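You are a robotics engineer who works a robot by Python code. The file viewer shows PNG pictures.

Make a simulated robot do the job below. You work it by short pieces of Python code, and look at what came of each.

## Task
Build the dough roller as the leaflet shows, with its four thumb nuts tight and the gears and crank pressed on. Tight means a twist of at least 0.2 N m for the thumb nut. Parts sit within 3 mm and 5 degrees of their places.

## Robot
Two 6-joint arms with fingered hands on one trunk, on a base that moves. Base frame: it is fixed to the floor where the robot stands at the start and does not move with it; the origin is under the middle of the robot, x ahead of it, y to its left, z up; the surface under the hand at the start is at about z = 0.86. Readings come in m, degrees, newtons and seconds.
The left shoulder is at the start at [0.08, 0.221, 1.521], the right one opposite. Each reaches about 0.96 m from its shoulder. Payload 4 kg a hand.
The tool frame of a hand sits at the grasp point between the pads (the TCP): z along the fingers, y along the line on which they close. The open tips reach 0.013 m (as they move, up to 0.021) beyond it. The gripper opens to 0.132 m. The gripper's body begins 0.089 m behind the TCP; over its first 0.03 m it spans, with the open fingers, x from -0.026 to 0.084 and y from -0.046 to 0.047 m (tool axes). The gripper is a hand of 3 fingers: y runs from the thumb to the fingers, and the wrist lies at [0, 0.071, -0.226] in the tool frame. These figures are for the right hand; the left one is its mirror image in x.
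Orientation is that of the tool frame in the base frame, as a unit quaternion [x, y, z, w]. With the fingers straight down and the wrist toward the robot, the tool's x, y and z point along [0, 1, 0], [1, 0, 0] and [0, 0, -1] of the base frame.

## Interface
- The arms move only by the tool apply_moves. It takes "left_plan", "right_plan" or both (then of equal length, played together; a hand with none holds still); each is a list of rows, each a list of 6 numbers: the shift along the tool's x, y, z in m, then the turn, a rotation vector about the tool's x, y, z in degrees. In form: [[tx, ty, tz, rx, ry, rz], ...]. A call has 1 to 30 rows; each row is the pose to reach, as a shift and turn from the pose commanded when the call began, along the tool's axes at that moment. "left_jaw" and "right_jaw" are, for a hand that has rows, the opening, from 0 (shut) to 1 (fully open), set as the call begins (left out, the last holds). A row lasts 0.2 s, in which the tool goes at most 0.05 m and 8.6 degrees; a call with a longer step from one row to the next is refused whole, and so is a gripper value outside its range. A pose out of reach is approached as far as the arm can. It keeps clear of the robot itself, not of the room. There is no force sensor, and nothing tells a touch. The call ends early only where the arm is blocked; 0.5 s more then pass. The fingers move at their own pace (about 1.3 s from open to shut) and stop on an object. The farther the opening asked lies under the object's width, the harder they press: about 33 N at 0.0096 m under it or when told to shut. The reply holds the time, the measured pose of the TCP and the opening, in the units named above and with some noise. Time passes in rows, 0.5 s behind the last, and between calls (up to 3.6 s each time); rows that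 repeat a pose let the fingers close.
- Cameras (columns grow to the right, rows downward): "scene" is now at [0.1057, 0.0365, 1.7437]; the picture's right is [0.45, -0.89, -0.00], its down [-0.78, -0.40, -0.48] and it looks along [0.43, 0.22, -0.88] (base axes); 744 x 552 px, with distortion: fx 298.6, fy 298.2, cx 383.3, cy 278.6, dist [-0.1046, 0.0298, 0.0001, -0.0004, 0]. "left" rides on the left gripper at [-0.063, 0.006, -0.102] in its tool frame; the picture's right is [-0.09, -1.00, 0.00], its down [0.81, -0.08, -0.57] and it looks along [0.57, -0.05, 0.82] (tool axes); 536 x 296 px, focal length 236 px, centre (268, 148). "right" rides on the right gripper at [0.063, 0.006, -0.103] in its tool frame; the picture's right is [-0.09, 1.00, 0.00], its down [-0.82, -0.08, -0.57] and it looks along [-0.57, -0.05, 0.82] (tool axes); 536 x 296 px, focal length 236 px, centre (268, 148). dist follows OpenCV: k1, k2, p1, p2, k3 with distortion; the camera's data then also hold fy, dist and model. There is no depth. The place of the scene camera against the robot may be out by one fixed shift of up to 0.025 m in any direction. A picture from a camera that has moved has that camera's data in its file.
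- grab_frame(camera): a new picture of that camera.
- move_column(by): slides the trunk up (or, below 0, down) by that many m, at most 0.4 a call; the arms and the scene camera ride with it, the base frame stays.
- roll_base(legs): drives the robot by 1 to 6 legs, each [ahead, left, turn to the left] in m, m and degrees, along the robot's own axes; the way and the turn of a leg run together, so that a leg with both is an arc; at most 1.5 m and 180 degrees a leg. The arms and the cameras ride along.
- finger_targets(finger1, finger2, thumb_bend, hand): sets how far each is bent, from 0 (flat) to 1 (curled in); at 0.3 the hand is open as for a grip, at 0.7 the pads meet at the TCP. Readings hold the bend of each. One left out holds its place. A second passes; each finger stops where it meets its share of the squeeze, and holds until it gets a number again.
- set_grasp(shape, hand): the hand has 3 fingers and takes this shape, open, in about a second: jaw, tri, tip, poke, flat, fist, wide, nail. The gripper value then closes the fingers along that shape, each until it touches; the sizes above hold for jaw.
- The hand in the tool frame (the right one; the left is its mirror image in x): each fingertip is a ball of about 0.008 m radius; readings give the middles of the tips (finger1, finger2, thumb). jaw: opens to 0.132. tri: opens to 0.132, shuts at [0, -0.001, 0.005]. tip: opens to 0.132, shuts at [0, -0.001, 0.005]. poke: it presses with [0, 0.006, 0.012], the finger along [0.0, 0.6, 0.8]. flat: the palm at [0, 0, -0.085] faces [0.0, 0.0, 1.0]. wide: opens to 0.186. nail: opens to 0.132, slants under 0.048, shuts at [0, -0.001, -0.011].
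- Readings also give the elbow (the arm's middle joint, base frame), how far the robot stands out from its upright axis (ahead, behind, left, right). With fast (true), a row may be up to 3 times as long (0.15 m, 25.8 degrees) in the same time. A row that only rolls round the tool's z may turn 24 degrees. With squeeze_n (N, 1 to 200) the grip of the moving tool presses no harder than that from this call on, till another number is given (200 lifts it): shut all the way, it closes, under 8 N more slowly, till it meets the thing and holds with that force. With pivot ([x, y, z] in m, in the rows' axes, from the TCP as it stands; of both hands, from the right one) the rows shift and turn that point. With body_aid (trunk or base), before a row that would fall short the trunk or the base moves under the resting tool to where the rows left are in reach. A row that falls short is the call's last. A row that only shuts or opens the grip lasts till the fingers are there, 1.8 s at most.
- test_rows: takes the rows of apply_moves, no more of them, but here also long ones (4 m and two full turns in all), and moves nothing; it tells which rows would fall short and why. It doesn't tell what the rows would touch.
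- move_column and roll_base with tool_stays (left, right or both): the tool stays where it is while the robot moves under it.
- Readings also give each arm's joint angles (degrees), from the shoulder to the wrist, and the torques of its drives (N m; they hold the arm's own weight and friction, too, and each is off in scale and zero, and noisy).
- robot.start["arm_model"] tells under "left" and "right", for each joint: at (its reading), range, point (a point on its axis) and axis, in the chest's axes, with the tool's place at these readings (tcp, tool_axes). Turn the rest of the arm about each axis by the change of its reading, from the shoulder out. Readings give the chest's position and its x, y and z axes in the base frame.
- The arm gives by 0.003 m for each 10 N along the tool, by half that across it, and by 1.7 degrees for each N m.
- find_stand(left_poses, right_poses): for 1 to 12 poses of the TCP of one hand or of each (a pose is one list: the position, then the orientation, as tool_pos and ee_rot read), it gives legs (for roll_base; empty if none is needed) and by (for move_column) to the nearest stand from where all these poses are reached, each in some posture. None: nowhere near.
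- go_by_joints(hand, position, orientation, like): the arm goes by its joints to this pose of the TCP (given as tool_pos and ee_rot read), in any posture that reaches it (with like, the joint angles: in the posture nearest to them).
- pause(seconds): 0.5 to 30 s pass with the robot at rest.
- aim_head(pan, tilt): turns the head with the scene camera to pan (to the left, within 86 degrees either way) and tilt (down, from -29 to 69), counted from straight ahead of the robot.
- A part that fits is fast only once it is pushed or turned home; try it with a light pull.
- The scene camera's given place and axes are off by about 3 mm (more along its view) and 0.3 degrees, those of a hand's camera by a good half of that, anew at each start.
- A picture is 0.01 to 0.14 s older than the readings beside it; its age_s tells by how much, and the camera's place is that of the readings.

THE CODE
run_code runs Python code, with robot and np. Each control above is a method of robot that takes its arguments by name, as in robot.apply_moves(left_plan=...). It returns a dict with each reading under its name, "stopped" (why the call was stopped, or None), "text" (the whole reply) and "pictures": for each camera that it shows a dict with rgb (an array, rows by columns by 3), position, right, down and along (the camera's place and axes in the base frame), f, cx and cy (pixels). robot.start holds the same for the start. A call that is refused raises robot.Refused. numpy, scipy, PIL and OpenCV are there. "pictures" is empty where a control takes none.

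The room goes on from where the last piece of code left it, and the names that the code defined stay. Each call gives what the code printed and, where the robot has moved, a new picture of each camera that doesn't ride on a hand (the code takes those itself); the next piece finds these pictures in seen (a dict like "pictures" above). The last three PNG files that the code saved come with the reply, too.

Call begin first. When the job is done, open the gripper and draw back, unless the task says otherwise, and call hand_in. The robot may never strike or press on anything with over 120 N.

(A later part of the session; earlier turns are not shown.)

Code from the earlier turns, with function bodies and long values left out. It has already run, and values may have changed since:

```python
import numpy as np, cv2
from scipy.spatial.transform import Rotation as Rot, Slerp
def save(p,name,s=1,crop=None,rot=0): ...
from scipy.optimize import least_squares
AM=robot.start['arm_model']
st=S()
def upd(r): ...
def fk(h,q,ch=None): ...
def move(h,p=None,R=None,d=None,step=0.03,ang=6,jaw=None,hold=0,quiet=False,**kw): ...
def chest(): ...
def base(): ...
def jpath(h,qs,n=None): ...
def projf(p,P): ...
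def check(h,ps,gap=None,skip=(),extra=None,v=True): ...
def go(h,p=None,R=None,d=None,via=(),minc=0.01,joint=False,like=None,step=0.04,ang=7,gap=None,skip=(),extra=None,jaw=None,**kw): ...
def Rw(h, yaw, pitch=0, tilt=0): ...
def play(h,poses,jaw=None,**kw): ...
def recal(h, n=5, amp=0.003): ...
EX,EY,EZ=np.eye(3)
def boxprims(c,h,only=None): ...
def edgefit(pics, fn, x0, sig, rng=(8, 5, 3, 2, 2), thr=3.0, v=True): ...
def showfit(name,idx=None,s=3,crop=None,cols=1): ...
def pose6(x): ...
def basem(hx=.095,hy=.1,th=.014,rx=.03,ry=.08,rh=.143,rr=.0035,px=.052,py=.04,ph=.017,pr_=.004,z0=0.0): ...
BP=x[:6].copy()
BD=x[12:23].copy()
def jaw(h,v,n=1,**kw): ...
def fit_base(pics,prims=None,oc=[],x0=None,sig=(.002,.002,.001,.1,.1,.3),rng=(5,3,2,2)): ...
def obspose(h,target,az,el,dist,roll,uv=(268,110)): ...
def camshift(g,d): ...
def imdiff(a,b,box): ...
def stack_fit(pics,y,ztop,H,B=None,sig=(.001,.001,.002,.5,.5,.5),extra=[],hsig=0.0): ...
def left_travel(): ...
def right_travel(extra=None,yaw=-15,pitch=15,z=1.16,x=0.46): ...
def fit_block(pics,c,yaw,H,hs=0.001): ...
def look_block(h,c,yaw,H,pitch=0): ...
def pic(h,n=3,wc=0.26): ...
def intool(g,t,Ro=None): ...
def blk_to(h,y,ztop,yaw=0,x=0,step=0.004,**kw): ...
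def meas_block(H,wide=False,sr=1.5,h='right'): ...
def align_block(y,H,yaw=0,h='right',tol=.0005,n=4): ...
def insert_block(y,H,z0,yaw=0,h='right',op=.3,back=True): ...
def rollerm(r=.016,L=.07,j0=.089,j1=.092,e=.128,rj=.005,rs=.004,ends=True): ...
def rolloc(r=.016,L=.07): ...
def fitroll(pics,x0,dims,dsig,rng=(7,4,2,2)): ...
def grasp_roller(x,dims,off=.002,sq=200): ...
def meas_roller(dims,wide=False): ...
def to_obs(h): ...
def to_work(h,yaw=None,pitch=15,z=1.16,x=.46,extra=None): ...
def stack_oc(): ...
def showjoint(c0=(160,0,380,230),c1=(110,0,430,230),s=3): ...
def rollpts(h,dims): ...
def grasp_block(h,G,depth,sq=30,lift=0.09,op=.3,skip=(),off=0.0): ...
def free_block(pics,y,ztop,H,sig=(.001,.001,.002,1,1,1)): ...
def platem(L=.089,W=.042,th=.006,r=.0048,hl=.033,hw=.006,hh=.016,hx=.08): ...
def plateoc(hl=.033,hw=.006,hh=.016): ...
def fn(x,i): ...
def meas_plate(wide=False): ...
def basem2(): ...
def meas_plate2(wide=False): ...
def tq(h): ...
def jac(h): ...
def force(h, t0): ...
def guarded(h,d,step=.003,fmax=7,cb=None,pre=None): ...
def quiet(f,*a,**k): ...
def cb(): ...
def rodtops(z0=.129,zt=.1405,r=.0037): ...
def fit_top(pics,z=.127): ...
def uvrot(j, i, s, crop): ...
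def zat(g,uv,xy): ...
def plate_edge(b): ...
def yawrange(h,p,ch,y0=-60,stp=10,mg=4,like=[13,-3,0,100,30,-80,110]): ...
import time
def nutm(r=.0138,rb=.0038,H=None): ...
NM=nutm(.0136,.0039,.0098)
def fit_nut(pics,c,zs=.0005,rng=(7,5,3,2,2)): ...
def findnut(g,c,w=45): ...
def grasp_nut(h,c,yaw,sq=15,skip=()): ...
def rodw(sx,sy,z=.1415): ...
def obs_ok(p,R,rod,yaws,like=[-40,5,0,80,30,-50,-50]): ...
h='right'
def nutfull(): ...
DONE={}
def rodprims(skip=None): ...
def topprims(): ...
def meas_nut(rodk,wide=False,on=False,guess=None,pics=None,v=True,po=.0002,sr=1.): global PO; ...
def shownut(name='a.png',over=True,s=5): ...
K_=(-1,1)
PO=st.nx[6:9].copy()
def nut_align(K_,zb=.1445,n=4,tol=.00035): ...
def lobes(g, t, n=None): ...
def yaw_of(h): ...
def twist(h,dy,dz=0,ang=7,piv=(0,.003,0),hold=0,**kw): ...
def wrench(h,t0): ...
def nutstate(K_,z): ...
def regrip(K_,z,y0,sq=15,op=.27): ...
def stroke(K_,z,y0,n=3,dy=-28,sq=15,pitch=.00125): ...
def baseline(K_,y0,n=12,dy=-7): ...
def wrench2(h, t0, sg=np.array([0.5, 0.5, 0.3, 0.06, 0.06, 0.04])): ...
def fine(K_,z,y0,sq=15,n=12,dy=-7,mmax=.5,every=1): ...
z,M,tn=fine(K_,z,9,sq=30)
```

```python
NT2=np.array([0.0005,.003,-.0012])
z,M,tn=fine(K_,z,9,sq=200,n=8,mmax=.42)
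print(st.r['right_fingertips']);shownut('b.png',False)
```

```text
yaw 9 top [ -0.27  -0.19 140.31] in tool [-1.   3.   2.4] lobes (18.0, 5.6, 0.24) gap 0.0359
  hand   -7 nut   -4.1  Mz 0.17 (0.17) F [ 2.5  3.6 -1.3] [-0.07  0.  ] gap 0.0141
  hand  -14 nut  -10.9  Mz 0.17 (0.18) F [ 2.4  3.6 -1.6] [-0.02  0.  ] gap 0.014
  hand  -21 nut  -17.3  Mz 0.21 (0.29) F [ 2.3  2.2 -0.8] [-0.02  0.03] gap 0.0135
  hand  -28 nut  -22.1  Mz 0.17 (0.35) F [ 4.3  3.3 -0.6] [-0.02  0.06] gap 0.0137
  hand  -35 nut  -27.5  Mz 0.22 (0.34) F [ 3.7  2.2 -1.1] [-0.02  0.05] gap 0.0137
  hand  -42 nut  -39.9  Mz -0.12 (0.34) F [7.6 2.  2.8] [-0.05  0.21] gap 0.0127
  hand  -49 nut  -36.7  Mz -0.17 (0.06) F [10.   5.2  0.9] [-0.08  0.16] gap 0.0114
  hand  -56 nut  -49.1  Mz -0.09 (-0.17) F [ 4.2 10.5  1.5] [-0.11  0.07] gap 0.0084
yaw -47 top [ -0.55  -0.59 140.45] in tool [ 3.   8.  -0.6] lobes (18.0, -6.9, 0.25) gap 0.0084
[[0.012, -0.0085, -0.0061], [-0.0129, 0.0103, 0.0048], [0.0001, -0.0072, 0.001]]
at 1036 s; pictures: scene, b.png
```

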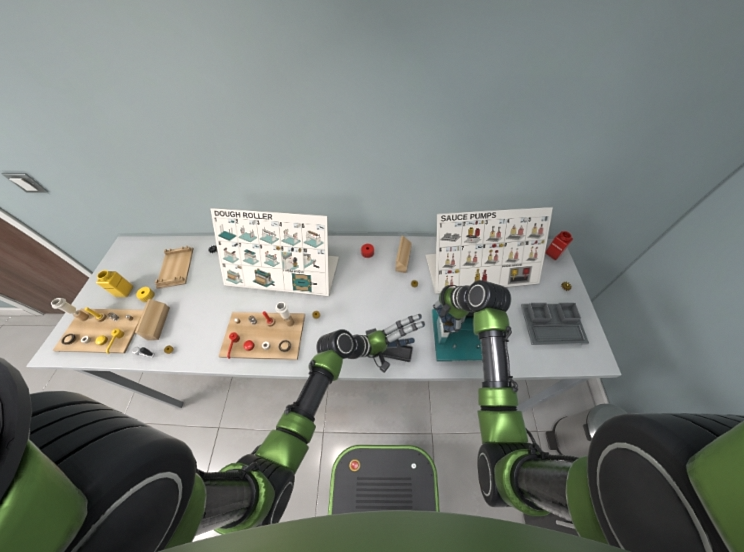

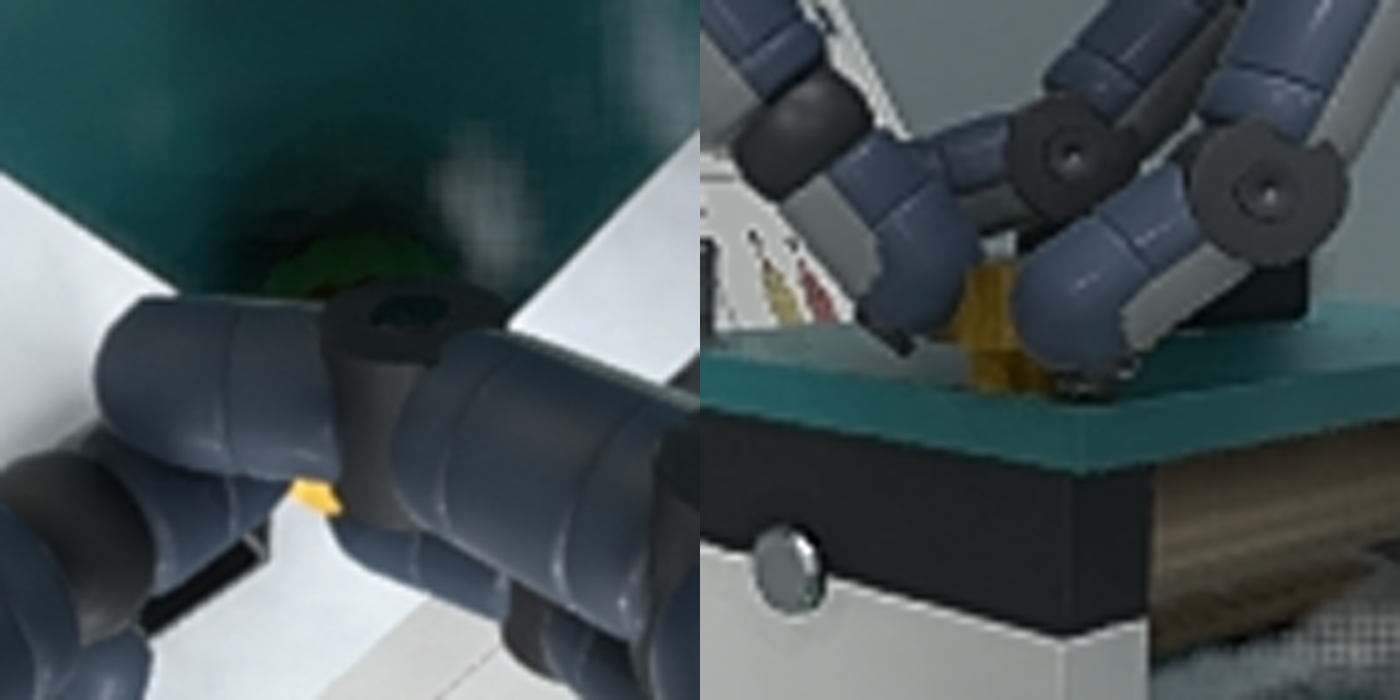

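```python
jaw(h,.3);print(st.r['right_fingertips'])
twist(h,-20-yaw_of(h),ang=10)
z,it,lb=nutstate(K_,z);NT2=np.array([0.002,.003,-.0005]);move(h,d=st.cmd[h][1].apply(it-NT2),hold=1,quiet=True);z,it,lb=nutstate(K_,z)
t0=tq(h);ims=[]
print([k for k in st.r if 'right' in k])
for sq in(10,20,27,33):
    jaw(h,0,squeeze_n=sq);robot.pause(seconds=.5);jaw(h,0)
    print(sq,st.r['right_finger_gap'],(np.array(st.r['right_fingertips'])*1e3).round(1).tolist(),wrench2(h,t0).round(2),[st.r[k] for k in st.r if 'right' in k and 'bend' in k])
    b=pic('left');u,v=projf(b,rodw(*K_,.135))[0].astype(int);ims.append(np.rot90(cv2.resize(b['rgb'][v-45:v+45,u-30:u+25],None,fx=7,fy=7,interpolation=cv2.INTER_CUBIC),-1))
save(np.vstack([np.hstack(ims[:2]),np.hstack(ims[2:])]),'a.png')
z,it,lb=nutstate(K_,z);shownut('b.png',False)
```

```text
[[0.012, 0.0351, 0.006], [-0.0123, 0.0283, 0.0046], [0.0001, -0.0291, 0.0039]]
yaw -20 top [  0.49   0.12 140.17] in tool [ 1.4  1.7 -1. ] lobes (18.0, 5.5, 0.21) gap 0.0408
yaw -20 top [ -0.9    0.3  140.41] in tool [ 1.7  3.8 -1. ] lobes (18.0, 5.4, 0.22) gap 0.0408
['right_tool_pos', 'right_ee_rot', 'right_finger_gap', 'right_shape', 'right_bend', 'right_fingertips', 'right_joint angles', 'right_joint torques', 'right_elbow', "right joints allow a turn about the tool's z of", 'right hand out of reach, approached as far as the arm can']
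10 0.0125 [[12.1, 18.6, 4.3], [-11.7, 3.8, 2.4], [-0.1, -11.0, 2.4]] [-2.16  4.26 -2.44 -0.1   0.01  0.14] [[0.63, 0.72, 0.67]]
20 0.0102 [[11.6, 21.1, 6.1], [-11.8, -5.7, -2.2], [0.1, -7.3, 1.8]] [-2.24  7.39  0.43 -0.14 -0.06  1.33] [[0.62, 0.77, 0.68]]
27 0.0099 [[11.7, 22.1, 5.1], [-12.1, -10.2, -4.7], [-0.1, -6.0, 0.5]] [ 1.59  9.03 -1.45 -0.19 -0.01  0.98] [[0.61, 0.79, 0.69]]
33 0.0098 [[11.7, 22.1, 5.1], [-11.9, -12.9, -5.7], [0.2, -5.6, 0.5]] [ 1.7   9.57 -2.42 -0.19 -0.02  0.87] [[0.61, 0.81, 0.69]]
yaw -20 top [ -1.95  -0.35 139.89] in tool [ 2.3  8.4 -1. ] lobes (18.0, -6.8, 0.6) gap 0.0098
at 1049 s; pictures: scene, a.png, b.png
```

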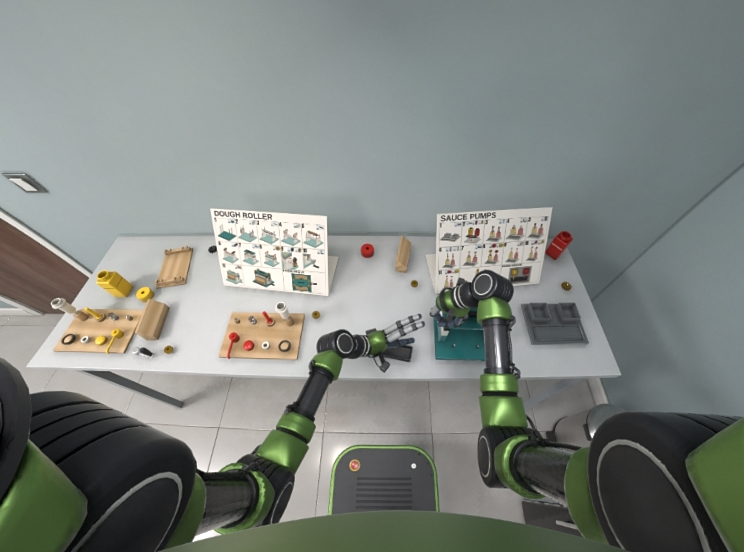

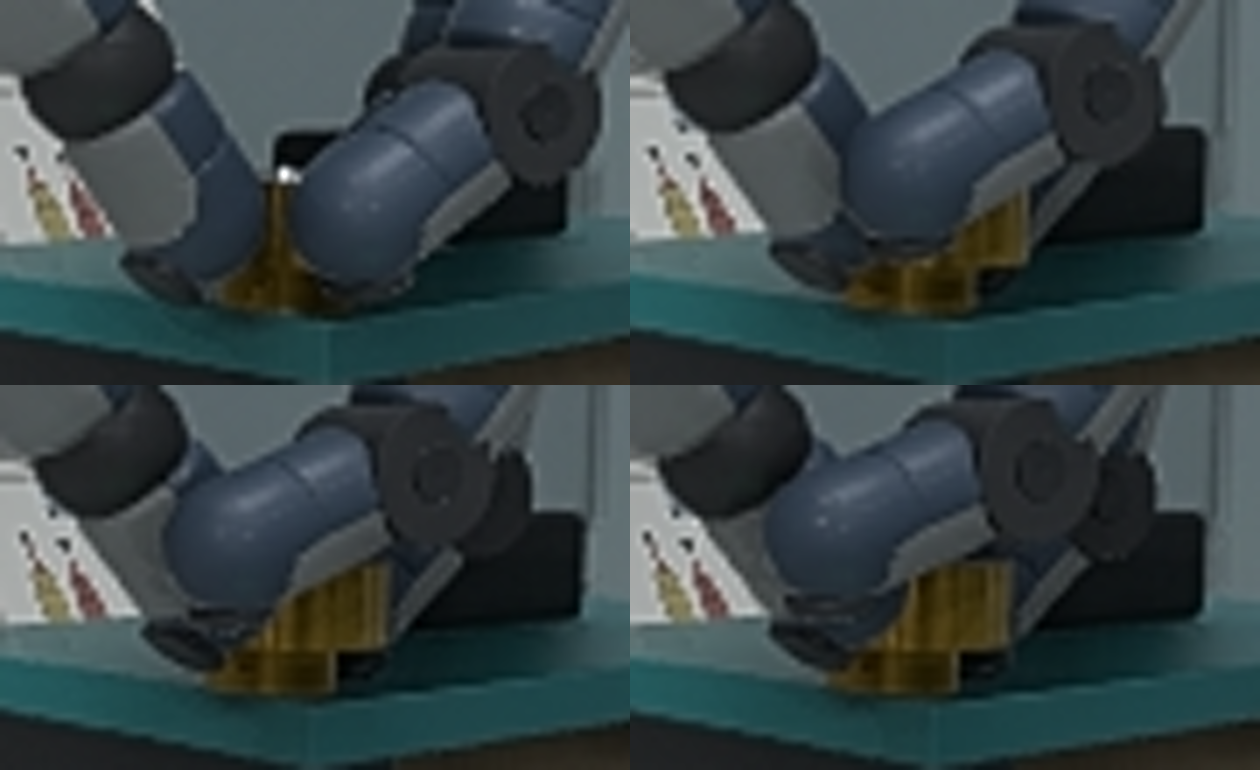

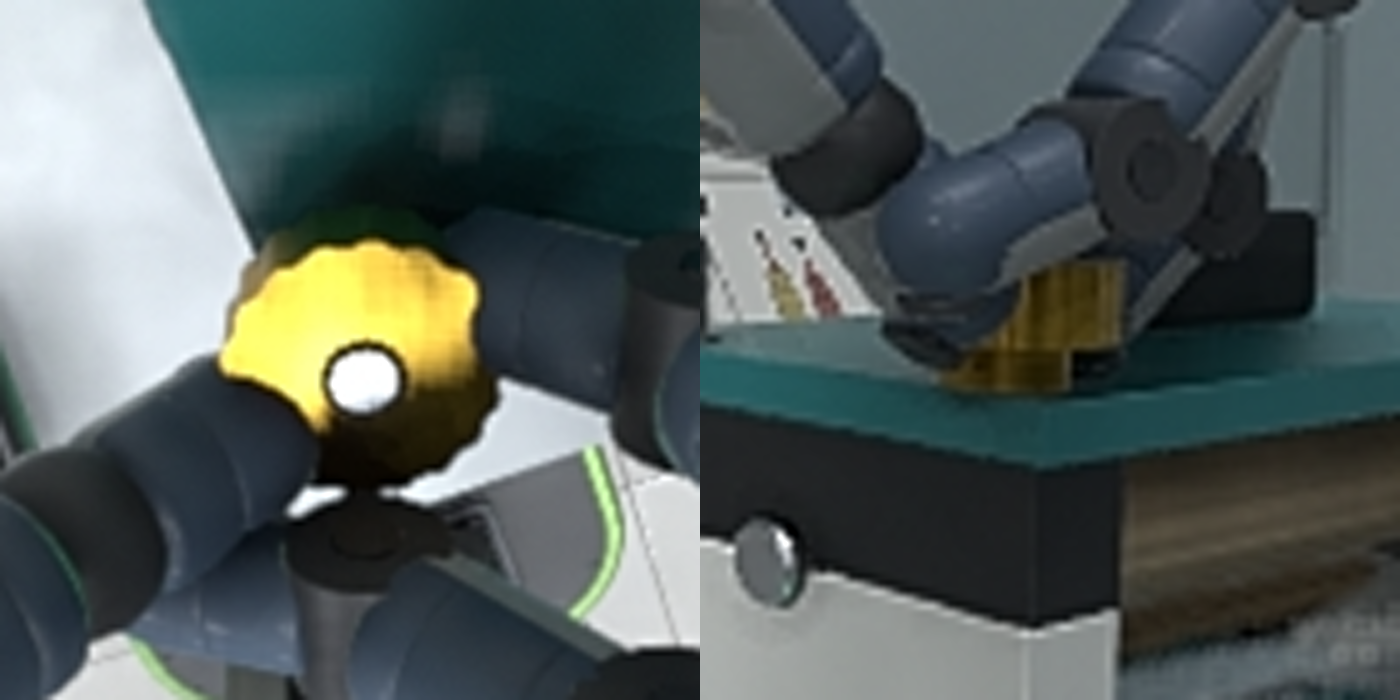

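```python
print(tq(h)-t0, wrench(h,t0))
jaw(h,.33);print(tq(h)-t0);z,it,lb=nutstate(K_,.1404)
move(h,d=[0,0,.04],step=.01)
for shp in('tip','tri','jaw'):
    r=upd(robot.set_grasp(shape=shp,hand='right'));print(shp,st.r['right_bend'],st.r['right_fingertips'])
    jaw(h,.2);print('   ',st.r['right_bend'],st.r['right_fingertips'],st.r['right_finger_gap'])
print(st.last['text'])
```

```text
[ 6.77  0.5   0.12  0.32 -1.93  0.16  0.58] [ 0.5209 14.6585 -1.7023 -1.4334 -0.2642  0.64  ]
[ 0.39 -0.29 -0.04 -0.15  0.12 -0.13  0.  ]
yaw -20 top [ -0.91   2.78 140.14] in tool [ 1.4  2.3 -1.1] lobes (18.0, -7.0, 0.08) gap 0.0452
right pos [ 0.3918 -0.1576  1.0542] err mm [1.8 0.6 1.6] deg [ 0.3 -0.2 -0.3] gap 0.0445 q [3.9, 3.1, 0.0, 105.7, 38.6, -94.0, 114.6]
tip [0.31, 0.31, 0.3] [[0.0122, 0.0731, 0.0059], [-0.012, 0.0732, 0.0063], [0.0004, -0.0743, 0.005]]
    [0.63, 0.63, 0.62] [[0.0121, 0.0201, 0.0047], [-0.0121, 0.0202, 0.0053], [-0.0008, -0.021, 0.0036]] 0.026
tri [0.31, 0.31, 0.29] [[0.0122, 0.0727, 0.0054], [-0.011, 0.0728, 0.0059], [0.0002, -0.0736, 0.0049]]
    [0.63, 0.63, 0.62] [[0.0116, 0.02, 0.0049], [-0.0126, 0.0212, 0.0056], [-0.0005, -0.0218, 0.0039]] 0.0275
jaw [0.31, 0.3, 0.25] [[0.0125, 0.0732, 0.006], [-0.0122, 0.0734, 0.0064], [0.0008, -0.0739, 0.0048]]
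    [0.63, 0.62, 0.62] [[0.0117, 0.02, 0.0047], [-0.0114, 0.0215, 0.005], [-0.0002, -0.0205, 0.0034]] 0.0265
time_s: 1061.1
left_tool_pos: [0.3541, 0.0942, 1.0207]
left_ee_rot: [0.677, 0.25, 0.279, 0.633]
left_finger_gap: 0.1316
left_shape: jaw
left_bend: [0.3, 0.3, 0.3]
left_fingertips: [[-0.0123, 0.074, 0.0047], [0.0124, 0.0741, 0.0046], [-0.0005, -0.0751, 0.0039]]
left_joint angles: [-16.9, -6.7, 0.0, 86.3, 44.7, -54.2, -74.2]
left_joint torques: [-1.37, 8.3, 1.95, 6.77, 0.51, 0.31, 0.19]
left_elbow: [-0.1289, 0.2086, 1.1988]
right_tool_pos: [0.422, 0.0175, 1.054]
right_ee_rot: [0.999, 0.035, -0.002, -0.004]
right_finger_gap: 0.0265
right_shape: jaw
right_bend: [0.63, 0.62, 0.62]
right_fingertips: [[0.0117, 0.02, 0.0047], [-0.0114, 0.0215, 0.005], [-0.0002, -0.0205, 0.0034]]
right_joint angles: [3.9, 3.1, 0.0, 105.6, 38.6, -94.0, 114.6]
right_joint torques: [-0.24, 13.3, -2.33, 7.36, 0.34, 0.31, -0.15]
right_elbow: [0.1101, -0.172, 1.2026]
right joints allow a turn about the tool's z of: [50.0, -30.0]
trunk travel left (down, up): [-0.83, 0.01]
robot x, y, heading: [-0.1077, -0.0251, 24.4]
stands out: [0.585, 0.29, 0.31, 0.303]
chest position: [-0.1033, -0.025, 1.5783]
chest axes: [[0.9097, 0.4153, -0.0017], [-0.4153, 0.9097, 0.0002], [0.0017, 0.0005, 1.0]]
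head pan, tilt: [0.0, 55.1]
at 1061 s; pictures: scene
```

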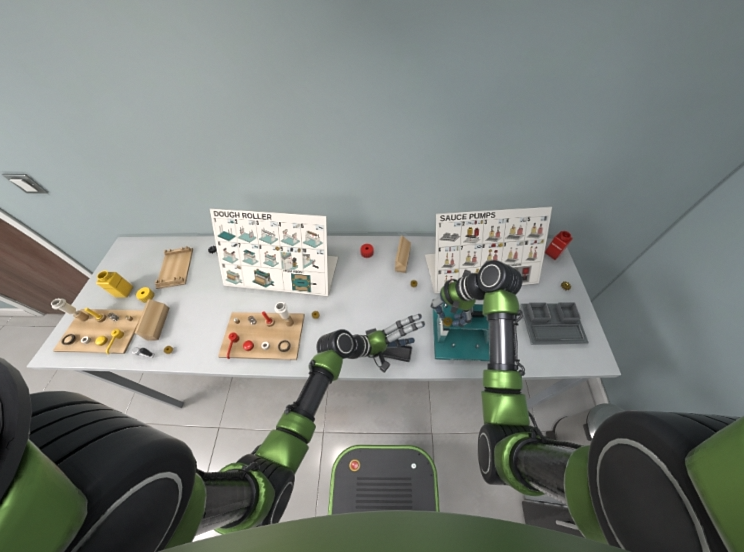

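```python
jaw(h,.5);go(h,rodw(-1,1,.19)+[.0,-.03,0],Rw(h,-45,10))
a=pic('right');b=pic('left')
def asmprims():
    P=[p for p in basem(*BD) if p[0]=='line']
    P+=[('sil',)+p[1:] for p in boxprims([0,0,.121],[.042,.089,.004]) if abs(p[1][2]-p[2][2])<1e-9]
    return P+rodprims()
AOC=[([0,0,.121],[.042,.089,.004]),([0,.08,.06],[.042,.009,.06]),([0,-.08,.06],[.042,.009,.06]),([0,0,.08],[.016,.07,.032]),([0,0,.134],[.0067,.0345,.009])]
DONE[K_]=.1404
def aoc(): return AOC+[([sx*.03,sy*.08,z-.008],[.0145,.0145,.009]) for (sx,sy),z in DONE.items()]
for P in([a],[b],[a,b]): x=fit_base(P,asmprims(),aoc(),rng=(8,5,3,2,2))
showjoint((60,0,480,296),(100,0,500,296),2)
```

```text
check right 4 clear (0.023, 'rods', 0, 0) ikerr 0.0 maxstep 5 lim 25 q [  2.  -4.   0. 115.  23. -76. 131.]
right pos [ 0.3963 -0.191   1.0658] err mm [3.6 0.5 0.8] deg [ 0.3 -0.3 -0.2] gap 0.0656 q [2.6, -4.3, 0.0, 115.3, 23.4, -76.5, 130.9]
fit n 134 median px 0.32 inl 0.78
base [ 0.4248 -0.244   0.8744 -0.0264  0.079  -1.3486] d [ 2.11 -2.73 -0.53 -0.07 -0.02 -1.59] sd [0.14 0.27 0.38 0.09 0.06 0.12]
fit n 123 median px 0.32 inl 0.76
base [ 0.4266 -0.2409  0.8748  0.0487  0.0126 -0.0985] d [ 3.88  0.35 -0.08  0.01 -0.09 -0.34] sd [0.61 0.45 0.2  0.08 0.08 0.23]
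fit n 259 median px 0.28 inl 0.76
base [ 0.4248 -0.2439  0.8747 -0.0303  0.0893 -1.6429] d [ 2.1  -2.59 -0.19 -0.07 -0.01 -1.89] sd [0.1  0.17 0.1  0.07 0.04 0.08]
at 1063 s; pictures: scene, a.png
```

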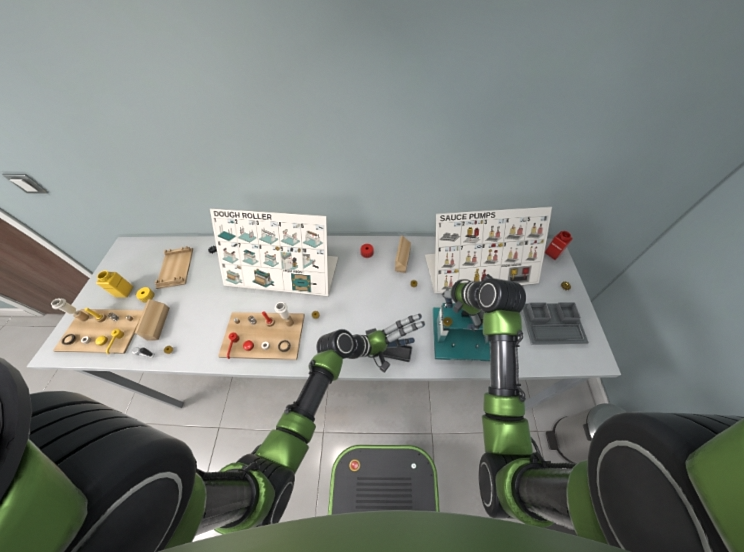

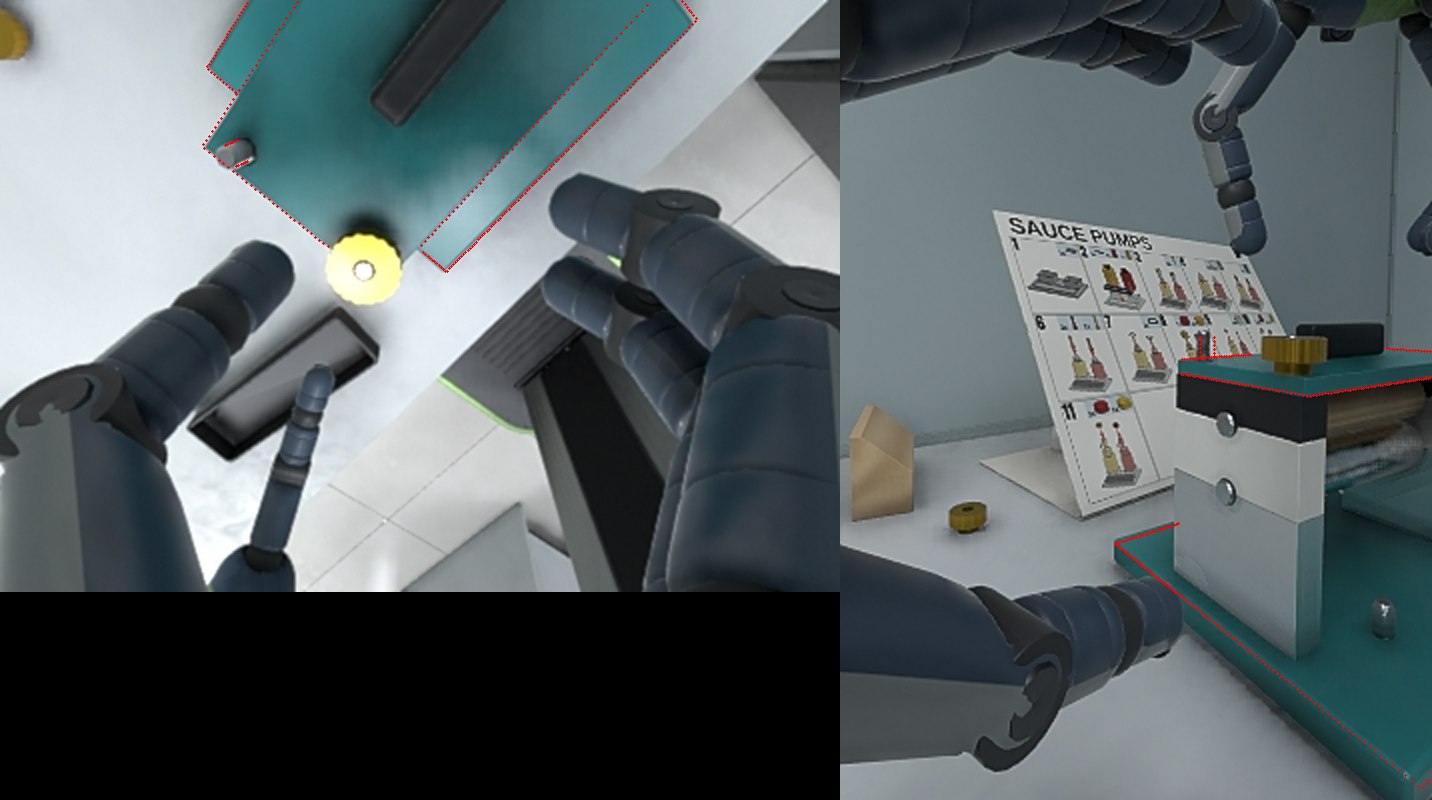

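```python
src='''
def asmprims():
    P=[p for p in basem(*BD) if p[0]=='line']
    P+=[('sil',)+(p[1]+np.r_[PO[:2],0],p[2]+np.r_[PO[:2],0])+p[3:] for p in boxprims([0,0,.121],[.042,.089,.004]) if abs(p[1][2]-p[2][2])<1e-9]
    for sy in(-1,1): P+=[('sil',)+p[1:] for p in boxprims([0,sy*.08,.06],[.042,.009,.055]) if abs(p[1][2]-p[2][2])>1e-3]
    for (sx,sy),z in DONE.items(): P+=[('circ',[sx*.03,sy*.08,z],EZ,.0136)]
    return P+rodprims()
AOC=[([0,0,.121],[.042,.089,.004]),([0,.08,.06],[.042,.009,.06]),([0,-.08,.06],[.042,.009,.06]),([0,0,.08],[.016,.07,.032]),([0,0,.134],[.0067,.0345,.009])]
def aoc(): return AOC+[([sx*.03,sy*.08,z-.008],[.0145,.0145,.0078]) for (sx,sy),z in DONE.items()]
def refit(pics,x0=None,rng=(10,7,5,3,2,2),cs=(.0008,.1),update=True):
    global BP
    x0=BP if x0 is None else x0;pr=asmprims();oc=aoc()
    x=edgefit(pics,lambda x,i:(camshift(pics[i],x[6+6*i:12+6*i]),[(pr,*pose6(x),oc)]),np.r_[x0[:2],.8749,.04,.1,x0[5],np.zeros(6*len(pics))],np.r_[.004,.004,0,0,0,2,np.tile([cs[0]]*3+[cs[1]]*3,len(pics))],rng=rng)
    print('base',x[:6].round(4),'moved',((x[:6]-BP)*[1e3,1e3,1e3,1,1,1]).round(1)[[0,1,5]],(x[6:].reshape(-1,6)[:,:3]*1e3).round(1).tolist())
    if update: BP=x[:6].copy()
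    return x
'''
open('h30.py','w').write(src);exec(src)
recal('right');a=pic('right')
go(h,rodw(0,0,.22)+[-.03,0,0],Rw(h,-30,20));c=pic('right');b=pic('left')
x=refit([a,c,b],x);showfit('a.png',None,2,None,2)
```

```text
recal right 10 [ 2.6   0.8  -0.04] [ 0.24 -0.23 -0.11]
check right 3 clear (0.042, 'rods', 18, 0) ikerr 0.0 maxstep 8 lim 27 q [ 11.  -6.   0. 120.  32. -83. 107.]
right pos [ 0.3947 -0.2433  1.096 ] err mm [ 1.5 -1.8  1.1] deg [ 0.2  0.1 -0.1] gap 0.0656 q [11.6, -6.4, 0.0, 120.8, 32.0, -83.3, 106.6]
fit n 568 median px 0.21 inl 0.86
base [ 0.4257 -0.2428  0.8749  0.04    0.1    -2.2022] moved [ 3.  -1.5 -2.4] [[0.4, -0.4, 1.0], [0.4, 0.5, 0.8], [-0.8, -0.2, 0.7]]
at 1067 s; pictures: scene
```

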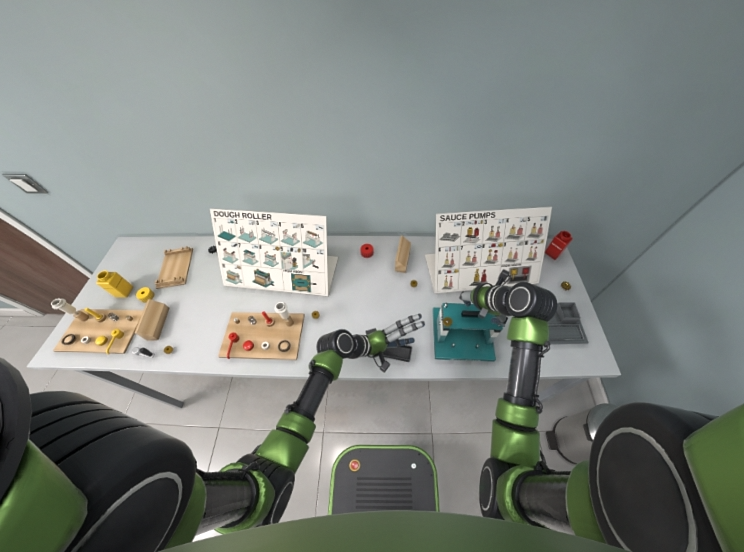

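View /workdir/runs/start0/a.png

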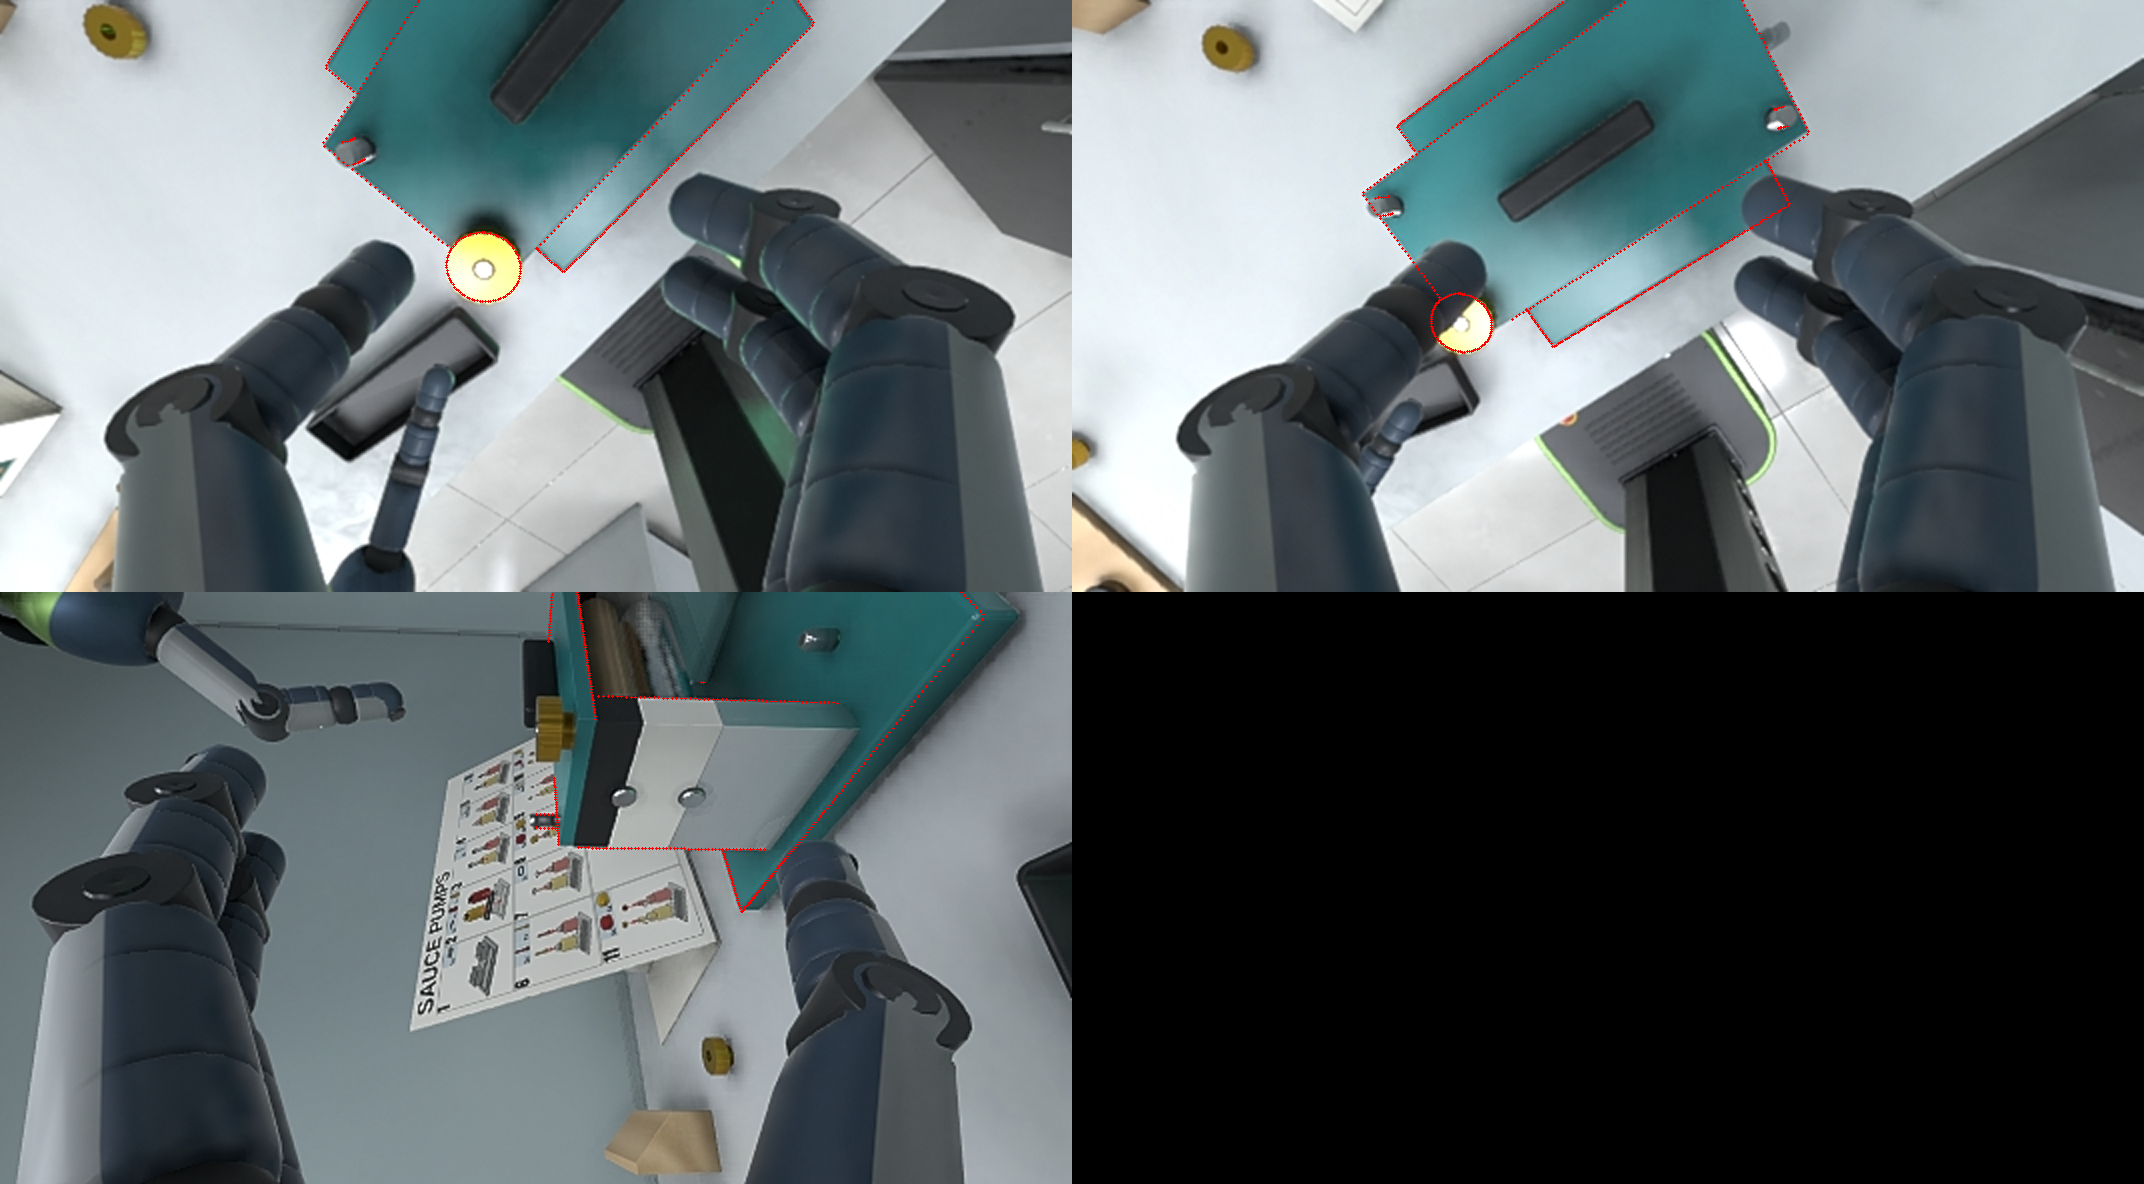

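```python
src='''
NP_=np.array([.006,0,-.0005])
def ft(h='right',**k):
    r=upd(robot.finger_targets(hand=h,**k));return r
def tips(h='right'): return (np.array(st.r[h+'_fingertips'])*1e3).round(1).tolist()
def seenut(z=None):
    g=pic('right',2);p,R=st.cmd['right'];c0=p+R.apply(st.nt);c0[2]=BP[2]+(z or .1404)
    c=edgefit([g],lambda x,i:(g,[(NM,Rot.identity(),x,[])]),c0,[.003,.003,.0012],rng=(6,4,2,2),v=False)
    return intool(g,c),float(lobes(g,c,18)[1]),c,g
def center(K_,z,nt,tol=.0005,n=3):
    h='right'
    for i in range(n):
        z,it,lb=nutstate(K_,z);d=it-nt;assert np.linalg.norm(d)<.012
        if np.linalg.norm(d)<tol and i>0: break
        move(h,d=st.cmd[h][1].apply(d),step=.006,hold=1,quiet=True)
    st.nt=np.array(nt);return z
def base2(y0,n,dy):
    h='right';twist(h,y0-yaw_of(h),ang=10,piv=st.nt);T_=[]
    for i in range(n): twist(h,dy,ang=7,piv=st.nt);T_.append(tq(h))
    T_=np.array(T_);k=np.arange(n);st.tb=(y0,dy,np.array([np.polyval(np.polyfit(k[1:],T_[1:,j],2),k) for j in range(7)]).T)
def pinch_stroke(K_,z,mmax=.45,lag=14,n=None,tgt=.8):
    h='right';y0,dy,B=st.tb
    jaw(h,.27);twist(h,y0-yaw_of(h),ang=10,piv=st.nt);z=center(K_,z,NP_,n=2)
    it,ph,c,g=seenut(z);ft(finger1=tgt,thumb_bend=tgt,finger2=.6);print('tips',tips());turned=0;M=[]
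    for i in range(n or len(B)):
        twist(h,dy,ang=4,piv=st.nt);w=wrench2(h,B[i]);w1=wrench(h,B[i]);it,p2,c,g=seenut(z)
        turned+=(p2-ph+13)%20-13;ph=p2;M.append(w[5])
        print('  hand %4d nut %6.1f  Mz %.2f (%.2f) F'%(dy*(i+1),turned,w[5],w1[5]),w[:3].round(1),w[3:5].round(2),'nut',(it*1e3).round(1),'f1',tips()[0],'th',tips()[2])
        if w[5]>mmax or dy*(i+1)-turned<-lag or np.hypot(*w[:2])>8 or np.linalg.norm((it-st.nt)[:2])>.0035: break
    z,it,lb=nutstate(K_,z);return z,M,turned
'''
open('h31.py','w').write(src);exec(src)
h='right';R=Rw(h,0);p=rodw(*K_,.1404)-R.apply(NP_)
go(h,p+[0,0,.03],R,jaw=.3,gap=.04,skip=('rods',));st.nt=NP_.copy()
z=center(K_,.1404,NP_+[0,0,.014],n=1) if 0 else .1404
go(h,p+[0,0,.011],R,step=.01,skip=('rods',));z=center(K_,z,NP_+[0,0,.008],n=2);z=center(K_,z,NP_)
jaw(h,.27);base2(0,10,-5)
z,M,tn=pinch_stroke(K_,z);shownut('b.png',False)
```

```text
check right 6 clear (0.032, 'other', 22, 5) ikerr 0.0 maxstep 4 lim 10 q [   4.    7.    0.   99.   42. -105.   98.]
right pos [ 0.3933 -0.1623  1.0462] err mm [ 0.3 -0.5  1.3] deg [0.3 0.2 0.1] gap 0.0397 q [4.7, 6.7, 0.0, 100.1, 41.9, -105.6, 97.6]
check right 2 clear (0.033, 'other', 22, 0) ikerr 0.0 maxstep 2 lim 11 q [   5.    7.    0.   97.   41. -103.   95.]
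right pos [ 0.3944 -0.1622  1.0283] err mm [ 1.3 -0.3  2.4] deg [ 0.   0.1 -0.1] gap 0.0397 q [4.7, 6.4, 0.0, 97.3, 41.3, -103.2, 95.6]
yaw 0 top [ -0.63   0.18 140.6 ] in tool [ 4.3 -0.2 11.8] lobes (18.0, -3.9, 0.22) gap 0.0397
yaw 0 top [ -0.7    0.08 140.59] in tool [5.8 0.6 7.8] lobes (18.0, -4.0, 0.22) gap 0.0397
yaw 0 top [ -0.7    0.13 140.49] in tool [ 5.9 -0.5  7.1] lobes (18.0, -4.0, 0.18) gap 0.0397
yaw 0 top [ -0.59   0.29 140.45] in tool [ 6.6 -0.3 -0.1] lobes (18.0, -3.6, 0.21) gap 0.0397
yaw 0 top [ -0.73   0.21 140.66] in tool [ 6.   0.2 -0.4] lobes (18.0, -3.4, 0.21) gap 0.0397
yaw -0 top [ -0.89   0.21 140.47] in tool [ 5.9  0.5 -0.3] lobes (18.0, -3.2, 0.19) gap 0.0356
yaw -0 top [ -0.77   0.09 140.44] in tool [ 5.9 -0.1 -0.2] lobes (18.0, -3.6, 0.2) gap 0.0356
tips [[12.5, 19.9, 4.2], [-12.1, 25.7, 5.3], [-1.0, -15.1, 4.0]]
  hand   -5 nut    0.4  Mz 0.10 (-0.22) F [-0.4  6.4 -3.8] [-0.03 -0.1 ] nut [ 6.7  2.8 -0.8] f1 [12.5, 20.3, 3.5] th [-1.0, -15.1, 4.0]
  hand  -10 nut   -0.1  Mz 0.09 (-0.32) F [-1.1  6.3 -2.8] [-0.05 -0.13] nut [ 7.4  2.4 -1. ] f1 [12.5, 20.3, 3.5] th [-1.0, -15.1, 4.0]
  hand  -15 nut    0.1  Mz 0.24 (0.16) F [-1.1  6.6 -2.3] [-0.06 -0.01] nut [ 7.9  2.2 -1.2] f1 [12.5, 20.3, 3.5] th [-1.0, -15.1, 4.0]
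yaw -15 top [ -0.8    0.34 140.32] in tool [ 7.7  2.2 -1.2] lobes (18.0, -3.5, 0.19) gap 0.0215
at 1088 s; pictures: scene, b.png
```

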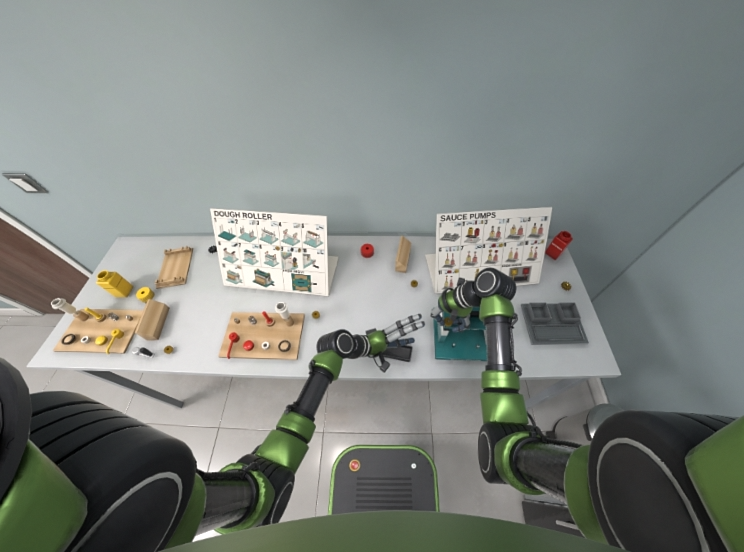

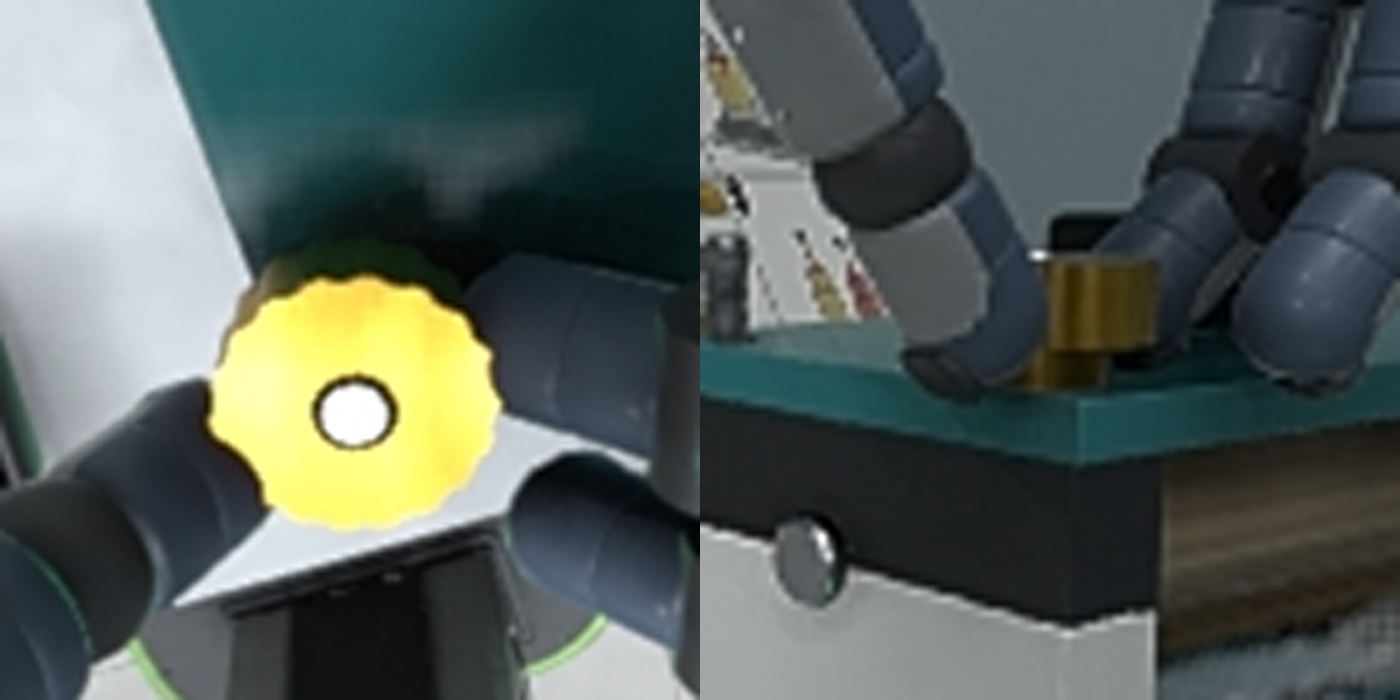

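```python
jaw(h,.3);move(h,d=[0,0,.03],step=.01,quiet=True);move(h,d=[0,0,.07])
b_=base();R=obspose('left',[0,0,0],-30,0,.2,90)[1]
go('left',[b_[0]+0.50,b_[1]+0.30,1.19],R,via=[(st.cmd['left'][0]+[-.015,.03,.04],st.cmd['left'][1])],minc=.005)
rs=np.random.RandomState(1);DAT=[]
def goq(h,q):
    ps=jpath(h,[q]);c,e,mj,ml=check(h,ps,v=False)
    zmin=min(p[2] for p,R in ps);xmin=min(p[0] for p,R in ps)-base()[0]
    if c<.06 or e>3 or mj>25 or ml<8 or xmin<.42: return False
    play(h,ps);return True
q=np.array(st.r['right_joint angles']);go(h,[.47,-.24,1.25],Rw(h,-30,35));print(st.r['right_joint angles'])
t_=time.time();n=0
for k in range(400):
    q0=np.array(st.r['right_joint angles'],float)
    q=np.array([rs.uniform(0,15),rs.uniform(15,40),0,rs.uniform(85,120),rs.uniform(-50,90),rs.uniform(-100,-25),np.clip(q0[6]+rs.uniform(-130,130),-150,155)])
    P=fk(h,q)[0]
    if P[2]<1.2 or P[0]>.62 or abs(P[1]+.24)>.25: continue
    if goq(h,q):
        q1=np.array(st.r['right_joint angles'],float);DAT.append((q1,np.sign(q1-q0),tq(h),chest()));n+=1
        if n>=40 or time.time()-t_>400:break
print(n,time.time()-t_)
```

```text
right pos [ 0.3921 -0.1612  1.1139] err mm [ 0.4 -0.8  0.7] deg [0.2 0.3 0.1] gap 0.0399 q [4.4, 6.9, 0.0, 111.8, 41.0, -105.3, 117.0]
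check left 12 clear (0.066, 'other', 9, 0) ikerr 0.0 maxstep 7 lim 7 q [  41.    8.    0.   97.   52. -108.  -93.]
left pos [0.3902 0.3234 1.1928] err mm [-1.3  1.9  2.8] deg [-0.  -0.1 -0.3] gap 0.1316 q [41.5, 7.2, 0.0, 97.9, 52.7, -109.1, -92.9]
check right 6 clear (0.102, 'rods', 9, 0) ikerr 0.0 maxstep 4 lim 12 q [  6.   8.   0. 128.  24. -90. 112.]
right pos [ 0.4712 -0.2407  1.2503] err mm [ 1.2 -0.7  0.3] deg [ 0.2 -0.1 -0.3] gap 0.0399 q [6.4, 8.0, 0.0, 129.2, 24.2, -90.3, 111.7]
[6.4, 8.0, 0.0, 129.2, 24.2, -90.3, 111.7]
40 154.82351541519165
at 1253 s; pictures: scene
```

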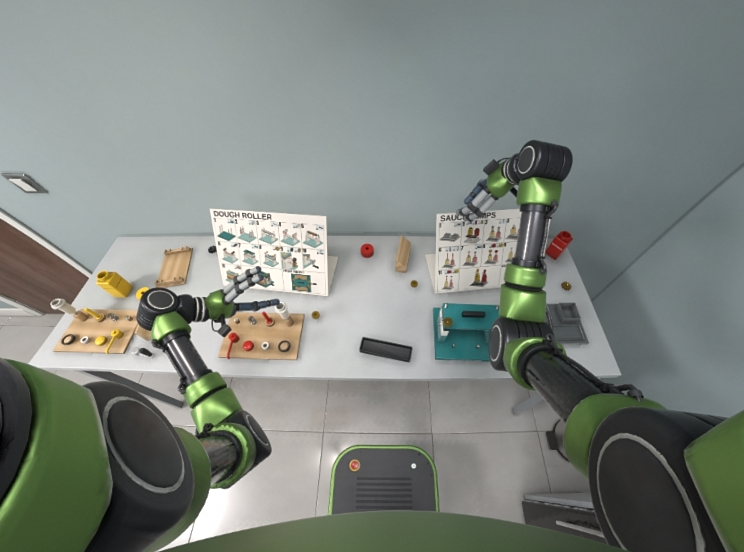

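```python
src='''
def frames(h,q,ch):
    m=AM[h];R=np.eye(3);A=[];Rs=[];C=ch[1]
    for i in range(7):
        a=np.array(m['axis'][i]);A.append(C@R@a)
        if np.linalg.norm(a)>.5: R=R@Rot.from_rotvec(a/np.linalg.norm(a)*np.radians(q[i]-m['at'][i])).as_matrix()
        Rs.append(C@R)
    return np.array(A),Rs
def gmodel(h,q,ch,mom):
    A,Rs=frames(h,q,ch);out=np.zeros(7);S=np.zeros(3)
    for i in(6,5,4,3,1):
        S=S+Rs[i]@mom[i];out[i]=A[i]@np.cross(S,[0,0,1.])
    return out
'''
exec(src);open('h32.py','w').write(src)
J_=[1,3,4,5,6];sgm=np.array([.4,.2,.04,.04,.02])
FR=[frames('right',d[0],d[3]) for d in DAT]
def res(x,ret=False):
    mom={j:x[3*k:3*k+3] for k,j in enumerate(J_)};s=x[15:20];b=x[20:25];f=x[25:30];fl=x[30:35];out=[]
    for (q,sg,t,ch),(A,Rs) in zip(DAT,FR):
        g=np.zeros(7);S=np.zeros(3)
        for i in(6,5,4,3,1): S=S+Rs[i]@mom[i];g[i]=A[i]@np.cross(S,[0,0,1.])
        out.append((s*g[J_]+b+(f+fl*np.abs(g[J_]))*sg[J_]-t[J_])/sgm)
    if ret:return np.array(out)*sgm
    return np.r_[np.ravel(out),(s-1)/.15,x[:15]/30,fl/.2]
s_=least_squares(res,np.r_[np.ones(15)*.1,np.ones(5),np.zeros(15)],loss='soft_l1');x=s_.x
cov=np.linalg.inv(s_.jac.T@s_.jac);print('scale',x[15:20],'rel to q6',x[15:20]/x[18],np.sqrt(np.diag(cov))[15:20]);print('zero',x[20:25],'fric',x[25:30],'load fric',x[30:35]);print('res',res(x,True).std(0));print(x[:15].reshape(5,3))
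print('q1',[(d[1][0],d[2][0]) for d in DAT][:20])
```

```text
scale [1.3205 0.8871 0.9211 1.0298 0.8378] rel to q6 [1.2823 0.8615 0.8945 1.     0.8135] [0.2325 0.1389 0.1206 0.1223 0.1284]
zero [21.1319  0.1885 -0.0001  0.1966 -0.1534] fric [ 0.4656  0.3216  0.0191 -0.0154  0.0211] load fric [-0.2516 -0.0437 -0.0141  0.0941 -0.122 ]
res [0.4393 0.1958 0.0339 0.0652 0.0214]
[[  1.0687   0.4506 -18.1587]
 [  3.307    1.4308  -2.0464]
 [  3.5562   1.508   -0.6472]
 [ -0.2959  -0.0207  -0.332 ]
 [ -0.168    0.0176  -0.4381]]
q1 [(np.float64(-1.0), np.float64(-0.41)), (np.float64(1.0), np.float64(-0.54)), (np.float64(-1.0), np.float64(0.29)), (np.float64(1.0), np.float64(-0.37)), (np.float64(1.0), np.float64(0.0)), (np.float64(1.0), np.float64(-0.77)), (np.float64(-1.0), np.float64(-0.36)), (np.float64(1.0), np.float64(-0.02)), (np.float64(1.0), np.float64(-0.19)), (np.float64(-1.0), np.float64(-0.78)), (np.float64(1.0), np.float64(-0.11)), (np.float64(1.0), np.float64(-0.38)), (np.float64(-1.0), np.float64(-0.71)), (np.float64(-1.0), np.float64(-0.6)), (np.float64(1.0), np.float64(-0.33)), (np.float64(1.0), np.float64(0.11)), (np.float64(-1.0), np.float64(-0.65)), (np.float64(-1.0), np.float64(-0.61)), (np.float64(1.0), np.float64(0.02)), (np.float64(-1.0), np.float64(-0.73))]
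at 1253 s; pictures: none, as the robot has not moved
```

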